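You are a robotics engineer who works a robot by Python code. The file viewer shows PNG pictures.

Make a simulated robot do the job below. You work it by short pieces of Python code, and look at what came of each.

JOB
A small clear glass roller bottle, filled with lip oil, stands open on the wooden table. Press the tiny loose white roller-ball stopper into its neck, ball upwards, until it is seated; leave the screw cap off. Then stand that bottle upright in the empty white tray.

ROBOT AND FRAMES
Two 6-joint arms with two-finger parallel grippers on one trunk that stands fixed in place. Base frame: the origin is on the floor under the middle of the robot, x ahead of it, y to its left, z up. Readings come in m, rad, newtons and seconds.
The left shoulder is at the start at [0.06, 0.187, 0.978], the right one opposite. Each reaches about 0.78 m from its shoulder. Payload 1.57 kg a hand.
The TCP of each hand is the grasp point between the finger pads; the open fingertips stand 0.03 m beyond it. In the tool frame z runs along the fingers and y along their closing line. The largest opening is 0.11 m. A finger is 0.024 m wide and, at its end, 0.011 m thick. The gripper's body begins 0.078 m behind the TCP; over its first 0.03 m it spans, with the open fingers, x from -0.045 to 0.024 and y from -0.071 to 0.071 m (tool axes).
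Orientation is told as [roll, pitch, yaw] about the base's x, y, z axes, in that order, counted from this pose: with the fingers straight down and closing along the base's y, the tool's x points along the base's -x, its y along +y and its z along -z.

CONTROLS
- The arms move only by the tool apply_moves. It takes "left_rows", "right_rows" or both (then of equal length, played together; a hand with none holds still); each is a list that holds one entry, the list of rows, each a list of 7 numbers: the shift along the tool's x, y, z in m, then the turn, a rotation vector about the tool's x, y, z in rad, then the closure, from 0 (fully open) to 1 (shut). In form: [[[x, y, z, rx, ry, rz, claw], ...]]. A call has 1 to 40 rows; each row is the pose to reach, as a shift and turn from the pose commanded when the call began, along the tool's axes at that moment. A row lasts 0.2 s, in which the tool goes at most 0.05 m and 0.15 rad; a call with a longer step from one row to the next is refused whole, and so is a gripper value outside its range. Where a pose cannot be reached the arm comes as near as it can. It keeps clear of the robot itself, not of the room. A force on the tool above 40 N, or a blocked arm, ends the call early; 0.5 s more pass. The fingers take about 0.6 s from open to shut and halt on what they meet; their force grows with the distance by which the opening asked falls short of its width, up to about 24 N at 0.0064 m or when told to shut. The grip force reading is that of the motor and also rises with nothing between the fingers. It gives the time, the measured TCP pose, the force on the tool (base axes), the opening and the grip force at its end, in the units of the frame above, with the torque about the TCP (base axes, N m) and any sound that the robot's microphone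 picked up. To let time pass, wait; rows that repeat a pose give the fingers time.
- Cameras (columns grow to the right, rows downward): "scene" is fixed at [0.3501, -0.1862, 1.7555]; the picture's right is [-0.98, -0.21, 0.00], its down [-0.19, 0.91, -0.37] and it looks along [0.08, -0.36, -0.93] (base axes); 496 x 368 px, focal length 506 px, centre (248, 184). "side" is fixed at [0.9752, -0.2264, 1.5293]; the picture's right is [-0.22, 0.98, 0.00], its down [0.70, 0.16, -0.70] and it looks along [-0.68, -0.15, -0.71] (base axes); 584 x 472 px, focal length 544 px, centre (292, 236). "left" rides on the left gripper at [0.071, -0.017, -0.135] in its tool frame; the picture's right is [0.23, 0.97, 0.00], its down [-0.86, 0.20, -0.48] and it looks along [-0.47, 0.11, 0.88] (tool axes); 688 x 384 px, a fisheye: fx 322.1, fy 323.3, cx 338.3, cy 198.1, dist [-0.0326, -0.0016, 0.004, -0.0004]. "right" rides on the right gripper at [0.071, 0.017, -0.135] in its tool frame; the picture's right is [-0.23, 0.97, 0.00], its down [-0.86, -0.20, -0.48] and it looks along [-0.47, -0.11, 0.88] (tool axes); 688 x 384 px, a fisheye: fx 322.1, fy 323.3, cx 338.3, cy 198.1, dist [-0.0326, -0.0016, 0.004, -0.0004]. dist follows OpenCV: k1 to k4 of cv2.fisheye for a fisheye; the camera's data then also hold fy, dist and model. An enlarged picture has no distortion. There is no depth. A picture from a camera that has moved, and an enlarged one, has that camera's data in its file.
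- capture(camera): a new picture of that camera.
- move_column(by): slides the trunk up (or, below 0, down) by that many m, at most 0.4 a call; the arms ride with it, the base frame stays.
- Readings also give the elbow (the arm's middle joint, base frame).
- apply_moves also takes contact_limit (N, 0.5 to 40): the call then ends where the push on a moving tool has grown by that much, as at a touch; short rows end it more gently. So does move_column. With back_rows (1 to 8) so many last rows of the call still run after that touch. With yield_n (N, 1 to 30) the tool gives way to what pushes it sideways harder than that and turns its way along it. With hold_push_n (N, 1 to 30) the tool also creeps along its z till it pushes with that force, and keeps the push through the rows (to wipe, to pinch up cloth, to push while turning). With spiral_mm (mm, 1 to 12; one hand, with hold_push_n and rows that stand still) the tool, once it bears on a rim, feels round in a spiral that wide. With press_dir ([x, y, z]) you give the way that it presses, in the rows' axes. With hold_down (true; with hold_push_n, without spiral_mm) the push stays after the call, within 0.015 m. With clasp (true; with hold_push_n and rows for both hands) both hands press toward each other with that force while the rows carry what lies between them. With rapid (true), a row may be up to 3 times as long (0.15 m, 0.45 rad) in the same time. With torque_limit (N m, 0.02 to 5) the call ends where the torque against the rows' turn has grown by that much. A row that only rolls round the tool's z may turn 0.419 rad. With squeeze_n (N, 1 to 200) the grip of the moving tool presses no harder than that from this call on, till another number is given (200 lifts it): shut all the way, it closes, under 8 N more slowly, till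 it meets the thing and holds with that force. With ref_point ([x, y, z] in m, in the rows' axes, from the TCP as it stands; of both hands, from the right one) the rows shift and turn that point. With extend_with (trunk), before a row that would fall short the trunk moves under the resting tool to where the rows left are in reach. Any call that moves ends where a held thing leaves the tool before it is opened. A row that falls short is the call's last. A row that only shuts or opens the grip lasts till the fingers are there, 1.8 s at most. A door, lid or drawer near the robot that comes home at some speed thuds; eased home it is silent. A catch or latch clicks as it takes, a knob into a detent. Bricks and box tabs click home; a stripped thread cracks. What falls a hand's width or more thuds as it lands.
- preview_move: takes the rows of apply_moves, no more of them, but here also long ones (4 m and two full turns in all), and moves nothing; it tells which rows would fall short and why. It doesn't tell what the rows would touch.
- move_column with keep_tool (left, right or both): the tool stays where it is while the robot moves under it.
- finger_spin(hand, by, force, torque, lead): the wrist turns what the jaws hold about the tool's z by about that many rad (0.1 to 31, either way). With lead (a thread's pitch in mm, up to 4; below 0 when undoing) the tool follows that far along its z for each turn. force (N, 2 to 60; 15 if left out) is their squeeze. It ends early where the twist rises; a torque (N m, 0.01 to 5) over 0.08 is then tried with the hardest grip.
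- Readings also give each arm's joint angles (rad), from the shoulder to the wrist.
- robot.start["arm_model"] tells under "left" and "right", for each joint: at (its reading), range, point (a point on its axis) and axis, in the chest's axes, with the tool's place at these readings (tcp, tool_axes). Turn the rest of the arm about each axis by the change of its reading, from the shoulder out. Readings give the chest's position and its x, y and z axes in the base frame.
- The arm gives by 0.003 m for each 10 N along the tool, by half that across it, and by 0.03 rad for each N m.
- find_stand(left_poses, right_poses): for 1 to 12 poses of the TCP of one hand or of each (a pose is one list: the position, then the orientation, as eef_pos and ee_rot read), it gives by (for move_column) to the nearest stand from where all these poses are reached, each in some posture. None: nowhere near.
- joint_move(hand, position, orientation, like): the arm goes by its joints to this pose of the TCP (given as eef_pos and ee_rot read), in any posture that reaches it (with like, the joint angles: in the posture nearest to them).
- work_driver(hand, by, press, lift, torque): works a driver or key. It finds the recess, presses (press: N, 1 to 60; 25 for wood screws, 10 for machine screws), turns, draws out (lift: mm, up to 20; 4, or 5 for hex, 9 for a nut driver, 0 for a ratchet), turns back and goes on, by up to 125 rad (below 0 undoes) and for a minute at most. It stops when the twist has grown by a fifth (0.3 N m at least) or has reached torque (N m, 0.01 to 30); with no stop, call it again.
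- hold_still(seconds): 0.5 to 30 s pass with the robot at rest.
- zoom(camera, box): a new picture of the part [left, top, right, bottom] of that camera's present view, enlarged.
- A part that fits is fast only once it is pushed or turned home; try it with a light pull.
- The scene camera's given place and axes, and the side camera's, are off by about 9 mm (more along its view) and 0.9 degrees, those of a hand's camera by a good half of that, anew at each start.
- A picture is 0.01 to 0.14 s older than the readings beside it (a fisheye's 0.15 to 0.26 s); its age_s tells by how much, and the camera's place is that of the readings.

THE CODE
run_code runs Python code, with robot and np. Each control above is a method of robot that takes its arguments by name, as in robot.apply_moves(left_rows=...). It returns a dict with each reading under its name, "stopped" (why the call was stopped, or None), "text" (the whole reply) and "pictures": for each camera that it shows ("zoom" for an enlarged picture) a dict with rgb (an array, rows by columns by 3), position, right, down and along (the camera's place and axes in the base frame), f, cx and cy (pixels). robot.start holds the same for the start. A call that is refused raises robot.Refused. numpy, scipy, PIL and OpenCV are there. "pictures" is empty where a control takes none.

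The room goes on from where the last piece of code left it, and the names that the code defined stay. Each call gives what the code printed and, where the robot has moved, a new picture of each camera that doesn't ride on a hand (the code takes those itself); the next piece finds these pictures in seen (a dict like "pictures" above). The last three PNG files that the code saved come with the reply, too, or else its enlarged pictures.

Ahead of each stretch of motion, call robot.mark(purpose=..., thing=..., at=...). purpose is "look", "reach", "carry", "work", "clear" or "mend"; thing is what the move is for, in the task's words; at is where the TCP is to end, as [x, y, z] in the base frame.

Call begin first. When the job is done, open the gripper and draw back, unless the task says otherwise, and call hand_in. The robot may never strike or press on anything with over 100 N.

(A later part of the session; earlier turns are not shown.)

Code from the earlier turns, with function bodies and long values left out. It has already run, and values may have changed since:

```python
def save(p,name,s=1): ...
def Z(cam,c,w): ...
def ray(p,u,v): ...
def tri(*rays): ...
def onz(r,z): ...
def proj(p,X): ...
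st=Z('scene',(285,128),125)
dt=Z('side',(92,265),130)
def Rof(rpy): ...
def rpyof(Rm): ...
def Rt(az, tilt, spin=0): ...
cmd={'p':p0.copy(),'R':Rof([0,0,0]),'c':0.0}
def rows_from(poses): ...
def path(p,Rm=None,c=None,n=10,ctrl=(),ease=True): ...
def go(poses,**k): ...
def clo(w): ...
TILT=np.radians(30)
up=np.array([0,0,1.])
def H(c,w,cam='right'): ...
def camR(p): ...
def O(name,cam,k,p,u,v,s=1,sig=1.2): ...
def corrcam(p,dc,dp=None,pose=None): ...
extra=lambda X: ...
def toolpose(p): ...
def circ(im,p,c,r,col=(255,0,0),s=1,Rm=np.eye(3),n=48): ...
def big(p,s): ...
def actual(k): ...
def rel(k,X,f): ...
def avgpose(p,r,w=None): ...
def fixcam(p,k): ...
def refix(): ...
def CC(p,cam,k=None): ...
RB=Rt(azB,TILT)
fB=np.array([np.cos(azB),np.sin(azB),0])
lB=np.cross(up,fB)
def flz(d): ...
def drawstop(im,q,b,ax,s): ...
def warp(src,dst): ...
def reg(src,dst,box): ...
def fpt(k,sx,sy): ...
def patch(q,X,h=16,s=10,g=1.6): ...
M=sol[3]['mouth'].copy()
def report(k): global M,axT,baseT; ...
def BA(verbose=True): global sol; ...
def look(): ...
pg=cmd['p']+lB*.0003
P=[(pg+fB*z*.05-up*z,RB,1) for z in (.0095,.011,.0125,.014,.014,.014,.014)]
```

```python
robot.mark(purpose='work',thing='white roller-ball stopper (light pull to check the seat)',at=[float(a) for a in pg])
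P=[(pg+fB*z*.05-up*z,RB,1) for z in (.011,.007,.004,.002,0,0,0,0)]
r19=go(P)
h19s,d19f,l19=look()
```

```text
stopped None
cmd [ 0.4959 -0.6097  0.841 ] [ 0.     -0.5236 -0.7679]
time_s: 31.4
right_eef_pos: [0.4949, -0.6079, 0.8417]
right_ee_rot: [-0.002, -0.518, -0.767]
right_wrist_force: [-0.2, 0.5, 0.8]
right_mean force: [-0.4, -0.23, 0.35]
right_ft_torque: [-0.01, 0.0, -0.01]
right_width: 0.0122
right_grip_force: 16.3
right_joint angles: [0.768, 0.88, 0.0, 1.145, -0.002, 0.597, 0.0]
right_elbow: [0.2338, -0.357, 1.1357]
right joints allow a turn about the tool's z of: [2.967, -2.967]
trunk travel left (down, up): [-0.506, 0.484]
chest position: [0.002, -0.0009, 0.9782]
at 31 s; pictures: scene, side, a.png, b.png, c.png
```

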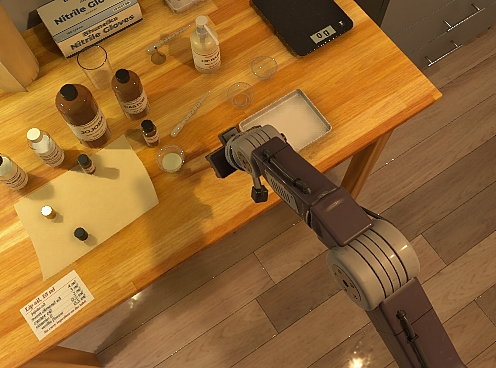

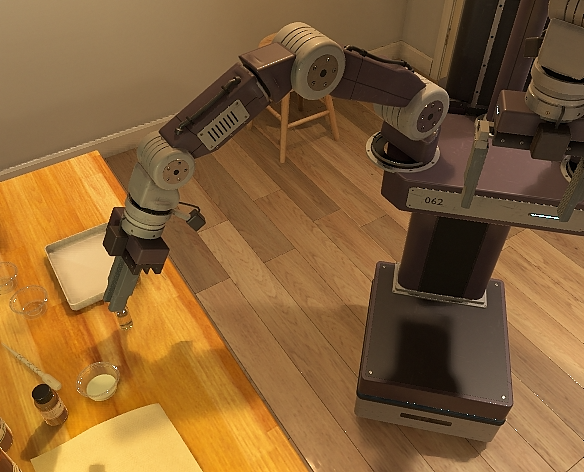

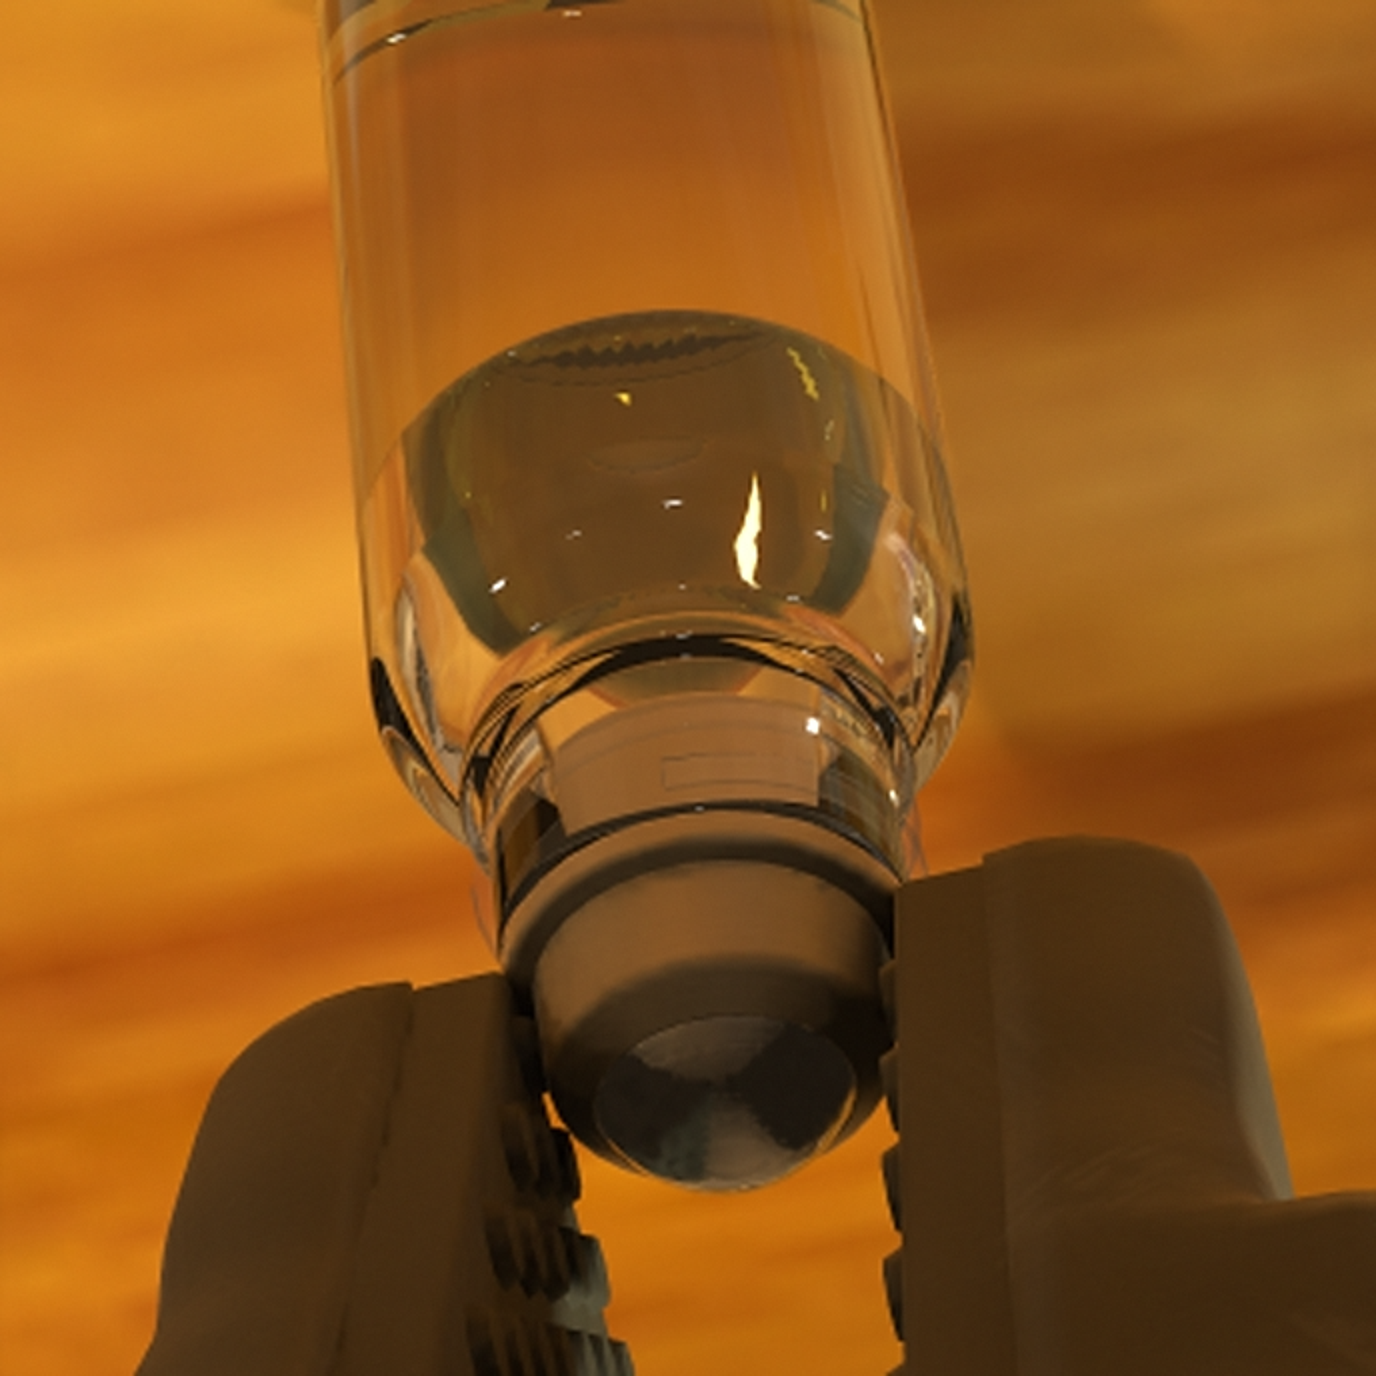

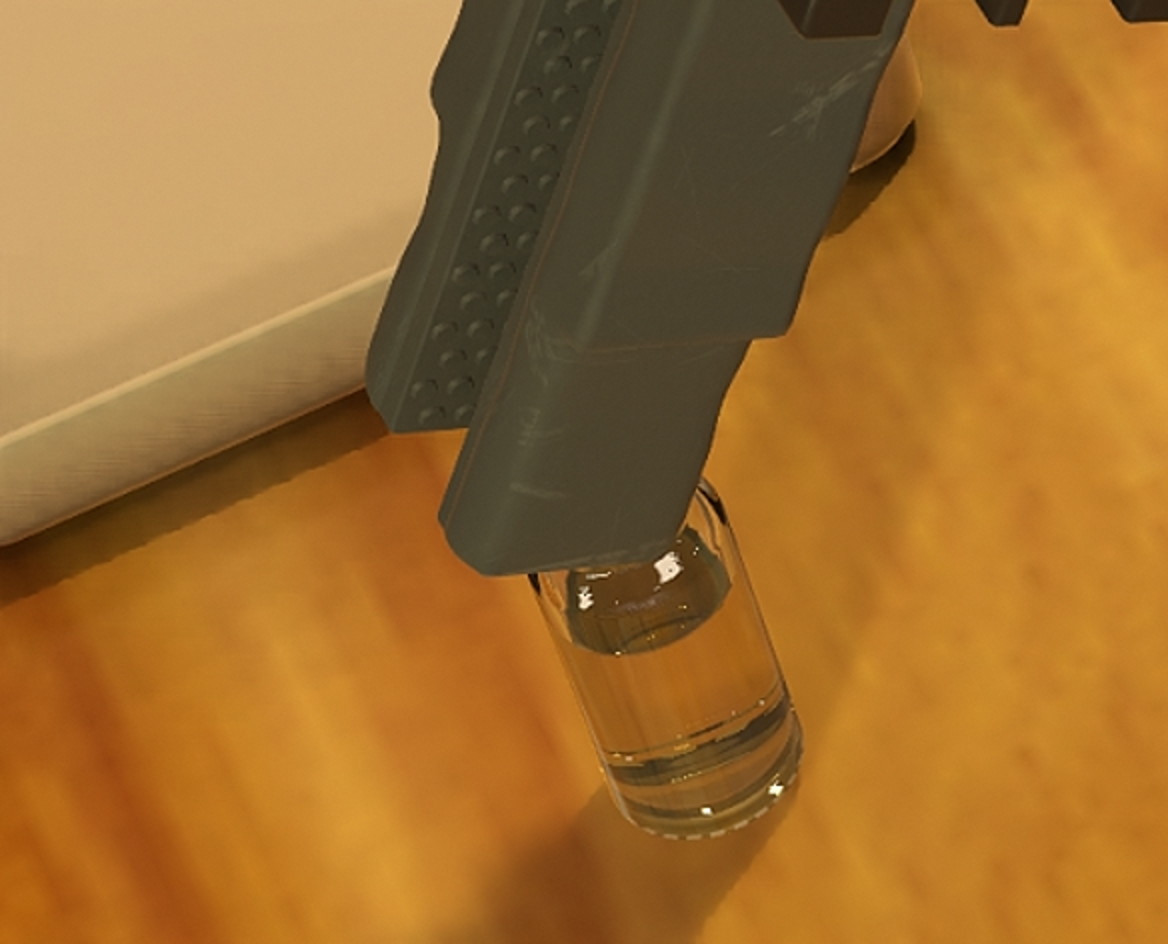

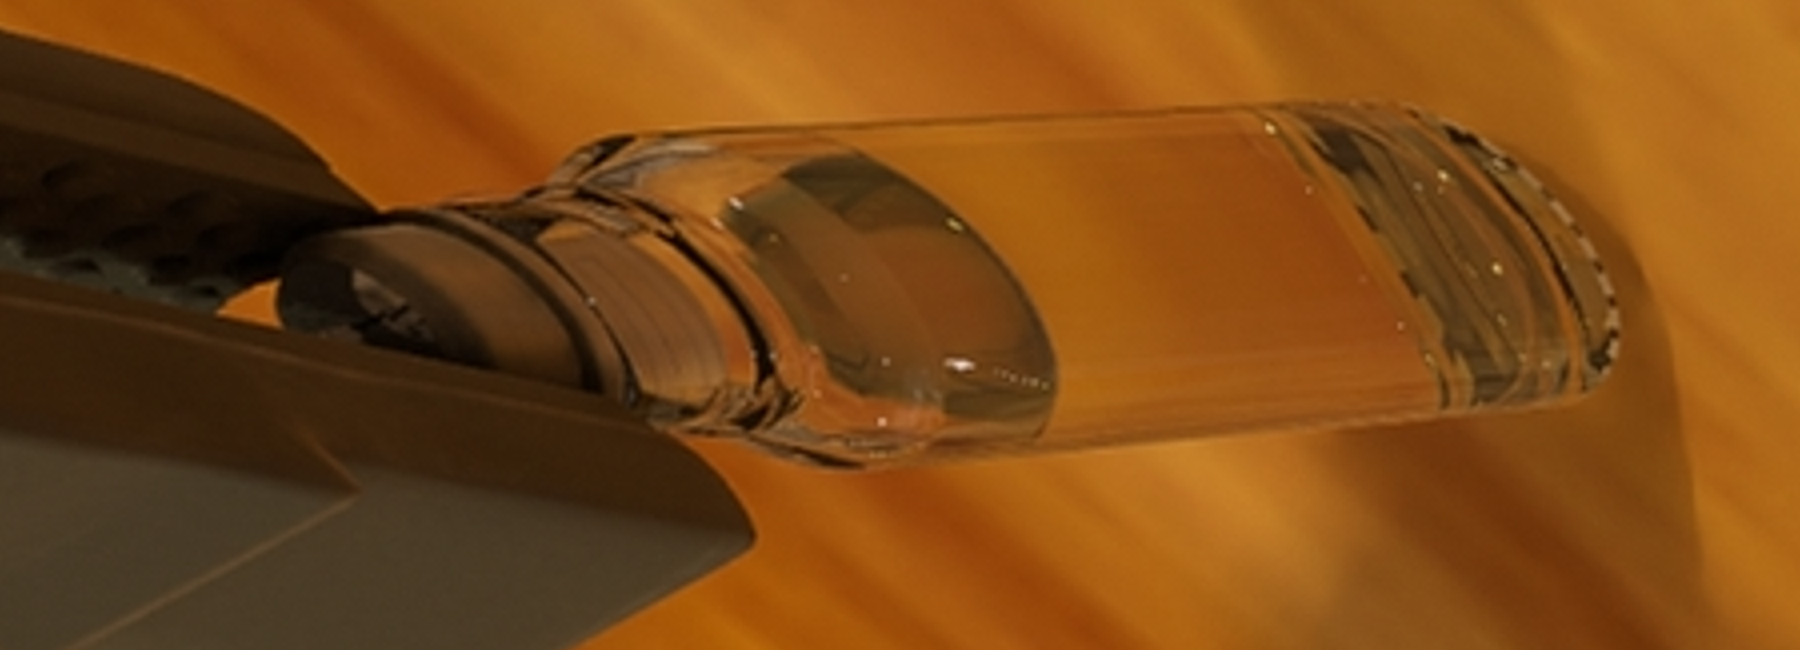

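```python
T=np.array([tri(ray(CC(st,'scene'),*a),ray(CC(dt,'side'),*b))[0] for a,b in (((302,33),(82,152)),((428,185),(366,46)),((195,332),(505,285)),((72,165),(195,415)))])
tc=T.mean(0);print(T,tc)
botT=RB.T@(np.array([M[0],M[1],.7497+.002])-cmd['p'])
azT=np.arctan2(tc[1]+.187,tc[0]-.06);fT=np.array([np.cos(azT),np.sin(azT),0]);RT=Rt(azT,TILT)
spot=np.array([tc[0],tc[1],.7497])-fT*.008
tgt=spot+up*.009-RT@botT
P=path(tgt,RT,1,n=15,ctrl=[cmd['p']+up*.055,tgt+up*.05])
print(robot.preview_move(right_rows=[rows_from(P)])['text'])
for p,Rm,c in P: b=p+Rm@botT;print(round((b-T[2])@[.709,.705,0],4),round(b[2]-.7497,4))
```

```text
[[ 0.3742 -0.8295  0.77  ]
 [ 0.2871 -0.7421  0.7686]
 [ 0.4023 -0.6274  0.7659]
 [ 0.4907 -0.7171  0.7681]] [ 0.3886 -0.729   0.7681]
every row is in reach
0.079 0.0041
0.0779 0.0096
0.0742 0.0174
0.066 0.0261
0.0525 0.0341
0.0339 0.0404
0.0116 0.0441
-0.012 0.0448
-0.0343 0.0424
-0.0529 0.0374
-0.0665 0.0305
-0.0746 0.0229
-0.0783 0.0159
-0.0794 0.0109
-0.0795 0.009
at 31 s; pictures: scene, side
```

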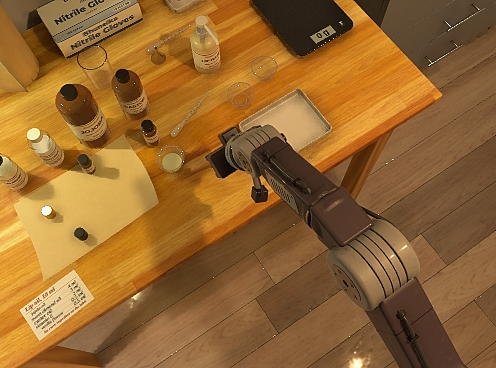

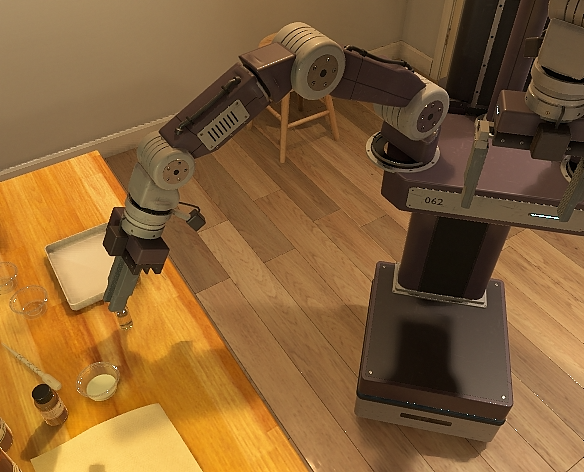

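```python
robot.mark(purpose='carry',thing='glass roller bottle into the white tray',at=[float(a) for a in tgt-up*.007])
r20=go(P)
if r20['stopped'] is None:
    c20=cmd['p'].copy()
    r21=go([(c20-up*z,RT,1) for z in np.arange(.0015,.0125,.0012)],contact_limit=2.5)
h21=H((322,115),150);d21=Z('side',(92,258),130);l21=H((30,80),50,'left')
save(h21,'a.png');save(d21,'b.png',2);save(l21,'c.png')
```

```text
stopped None
cmd [ 0.3819 -0.7183  0.848 ] [-0.     -0.5236 -1.0258]
time_s: 34.8
right_eef_pos: [0.3813, -0.7179, 0.8466]
right_ee_rot: [0.0, -0.53, -1.026]
right_wrist_force: [-1.0, 0.8, -0.9]
right_ft_torque: [-0.04, 0.0, 0.01]
right_width: 0.0122
right_grip_force: 16.6
right_joint angles: [1.026, 0.929, 0.0, 1.026, 0.0, 0.658, 0.0]
right_elbow: [0.1904, -0.3989, 1.1223]
right joints allow a turn about the tool's z of: [2.967, -2.967]
trunk travel left (down, up): [-0.506, 0.484]
chest position: [0.0017, -0.0012, 0.9782]
stopped stopped in row 7 (right hand): the force on the tool changed by as much as was asked; the commanded pose now lies on the row's line, as far along as the tool got
cmd [ 0.3819 -0.7183  0.8357] [-0.     -0.5236 -1.0258]
time_s: 36.7
right_eef_pos: [0.3802, -0.7173, 0.8418]
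right_ee_rot: [0.0, -0.53, -1.026]
right_wrist_force: [-0.6, 1.3, 2.1]
right_ft_torque: [0.0, 0.05, -0.01]
right_width: 0.0122
right_grip_force: 16.4
right_joint angles: [1.026, 0.935, 0.0, 1.031, 0.0, 0.644, 0.0]
right_elbow: [0.1899, -0.3982, 1.1236]
right joints allow a turn about the tool's z of: [2.967, -2.967]
trunk travel left (down, up): [-0.506, 0.484]
chest position: [0.0016, -0.0009, 0.9782]
stopped in row 7 (right hand): the force on the tool changed by as much as was asked; the commanded pose now lies on the row's line, as far along as the tool got
at 37 s; pictures: scene, side, a.png, b.png, c.png
```

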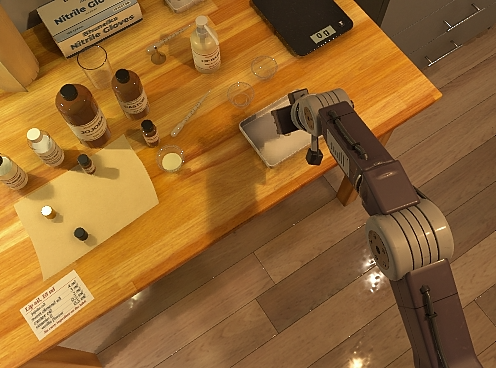

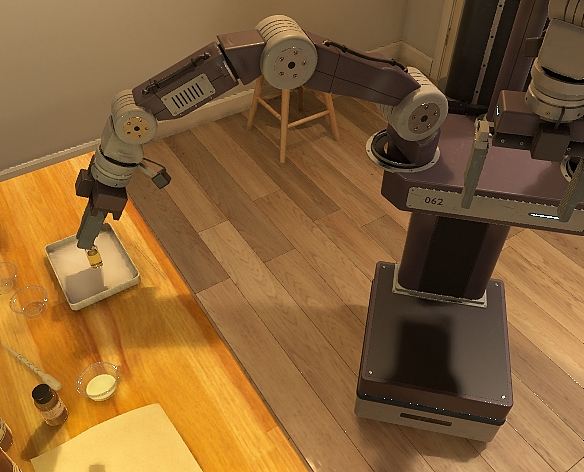

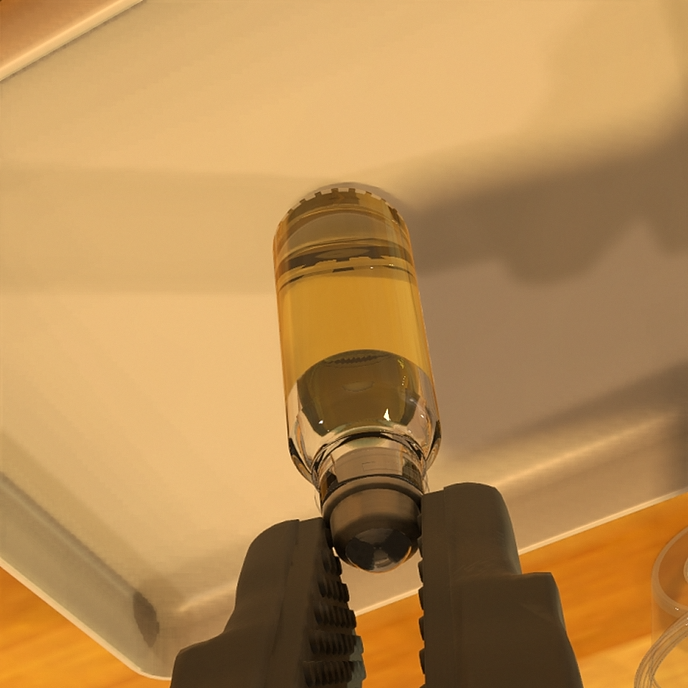

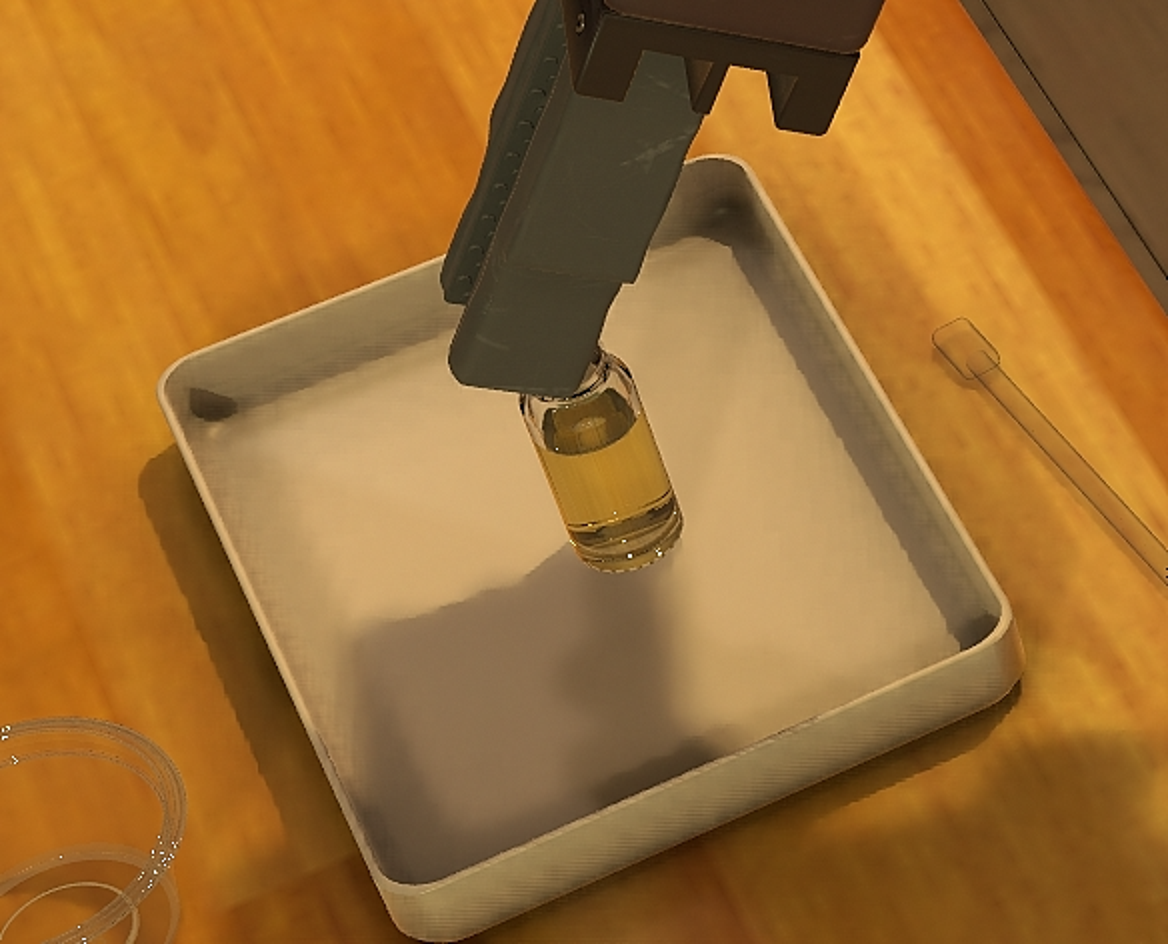

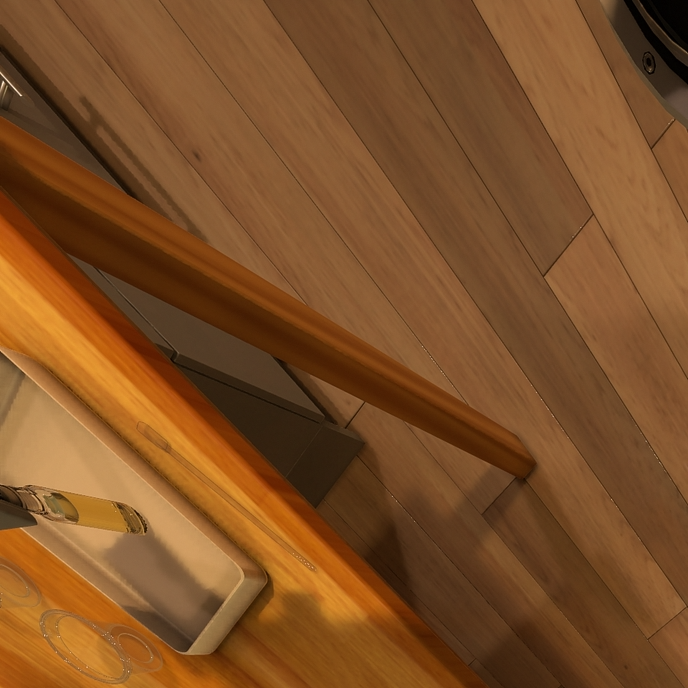

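```python
cmd['p']=c20-up*.006
end=cmd['p']+up*.10-fT*.085
robot.mark(purpose='clear',thing='glass roller bottle',at=[float(a) for a in end])
P=[(cmd['p'],RT,clo(w)) for w in (.018,.03)]
cmd['c']=clo(.034)
P+=path(end,RT,0.0,n=9,ctrl=[cmd['p']+up*.05-fT*.012])
P.append(P[-1])
r22=go(P)
h22=robot.capture(camera='right')['pictures']['right']
uv=proj(h22,spot+up*.04);print(uv)
hz=H((uv[0],max(uv[1],45)),84);d22=Z('side',(92,258),90);s22=Z('scene',(280,122),125)
save(hz,'a.png',2);save(d22,'b.png',2);save(s22,'c.png',2)
```

```text
stopped None
cmd [ 0.3378 -0.6456  0.942 ] [-0.     -0.5236 -1.0258]
time_s: 39.7
right_eef_pos: [0.338, -0.6449, 0.9431]
right_ee_rot: [-0.001, -0.523, -1.025]
right_wrist_force: [0.0, -0.1, 0.1]
right_ft_torque: [-0.01, 0.02, -0.02]
right_width: 0.1072
right_grip_force: 0.1
right_joint angles: [1.025, 0.494, 0.0, 1.445, -0.003, 0.679, 0.005]
right_elbow: [0.143, -0.3265, 1.214]
right joints allow a turn about the tool's z of: [2.967, -2.967]
trunk travel left (down, up): [-0.506, 0.484]
chest position: [0.0007, -0.002, 0.978]
[339.1225 113.9747]
at 40 s; pictures: scene, side, a.png, b.png, c.png
```

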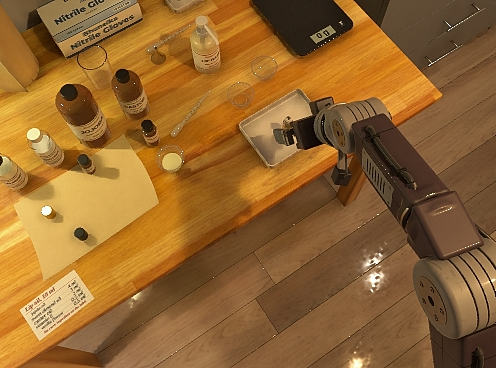

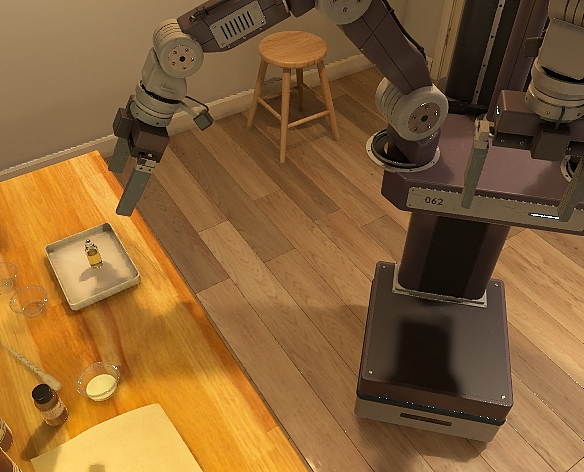

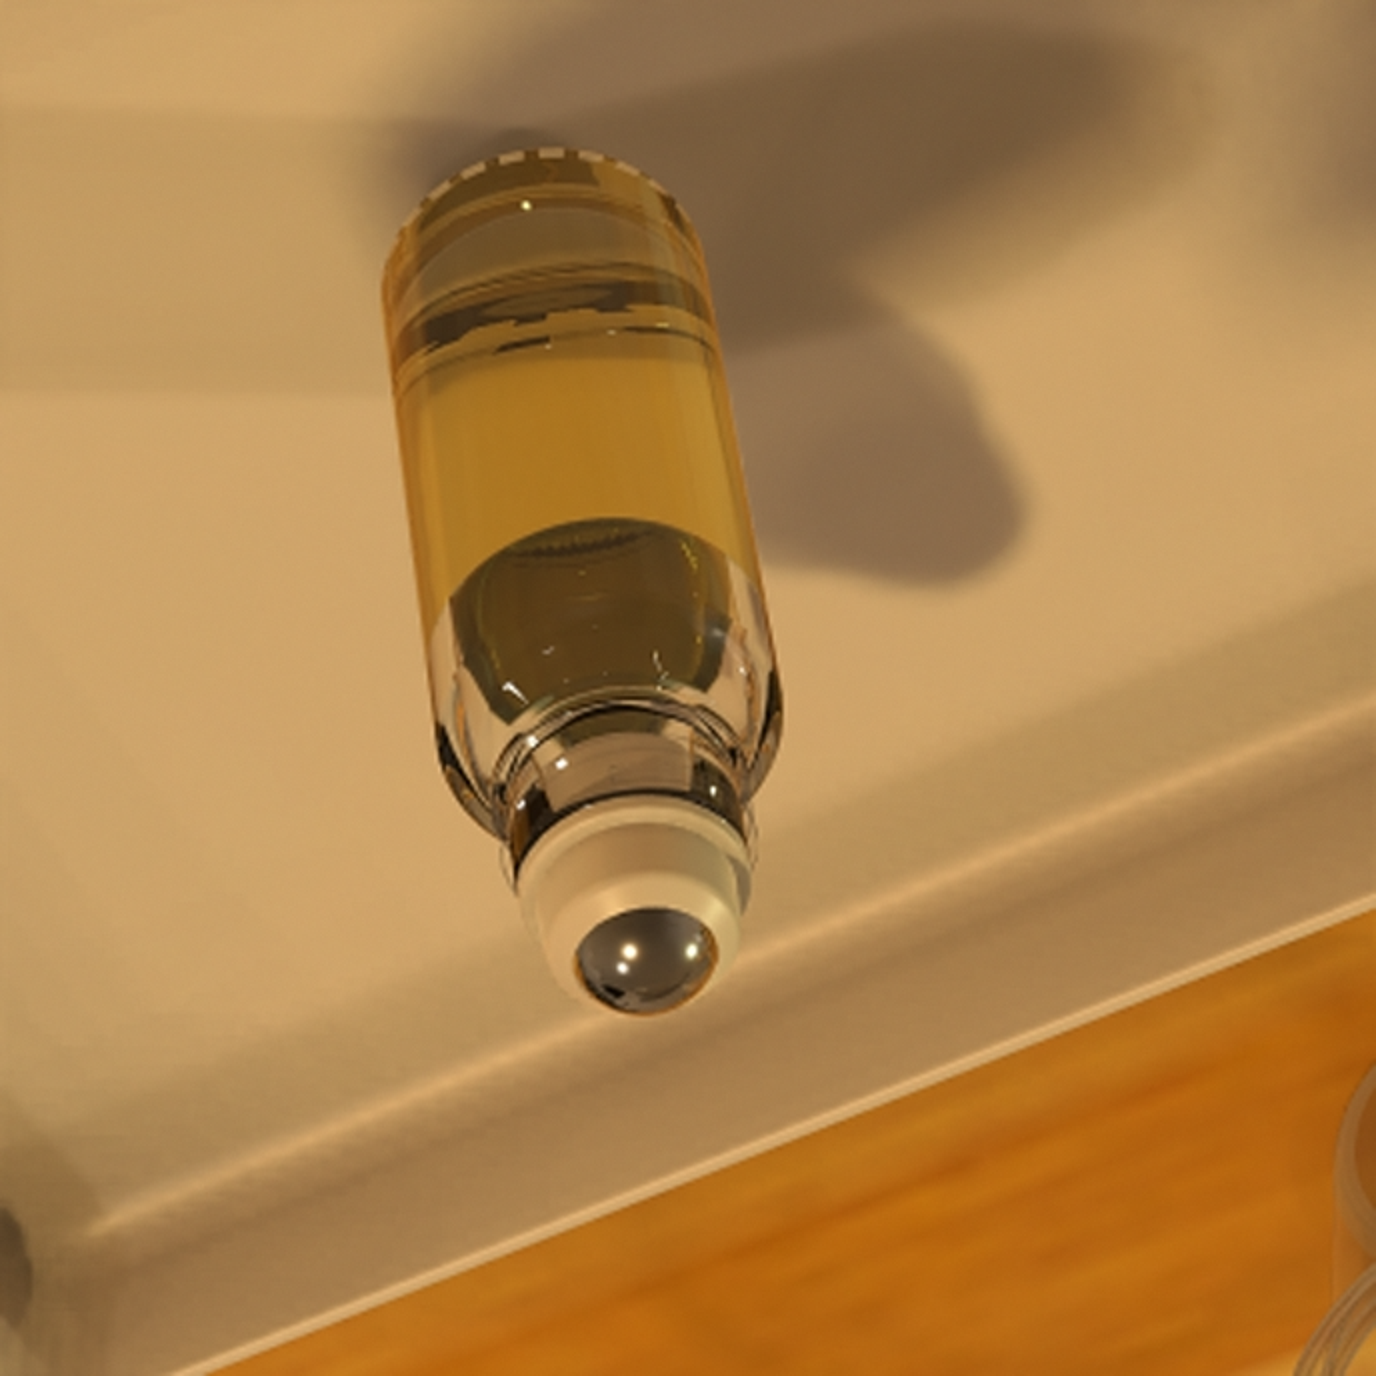

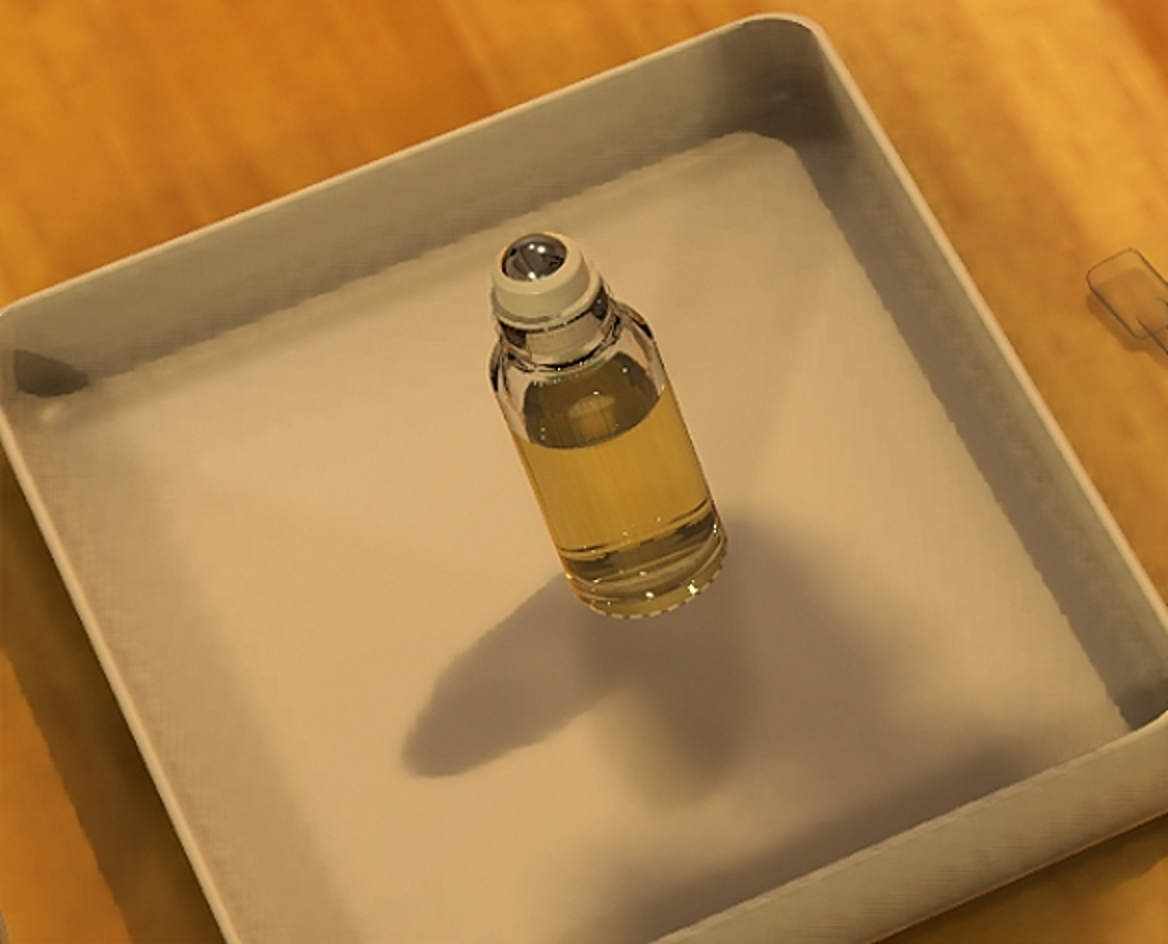

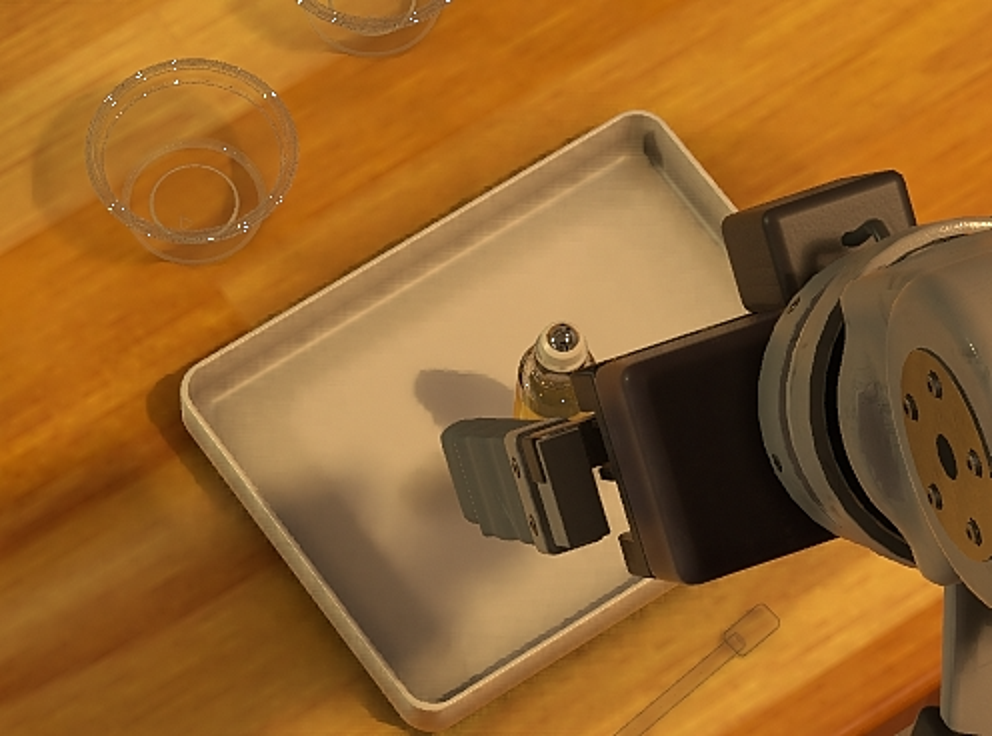

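Request:
hand_in()

```text
Handed in.
```

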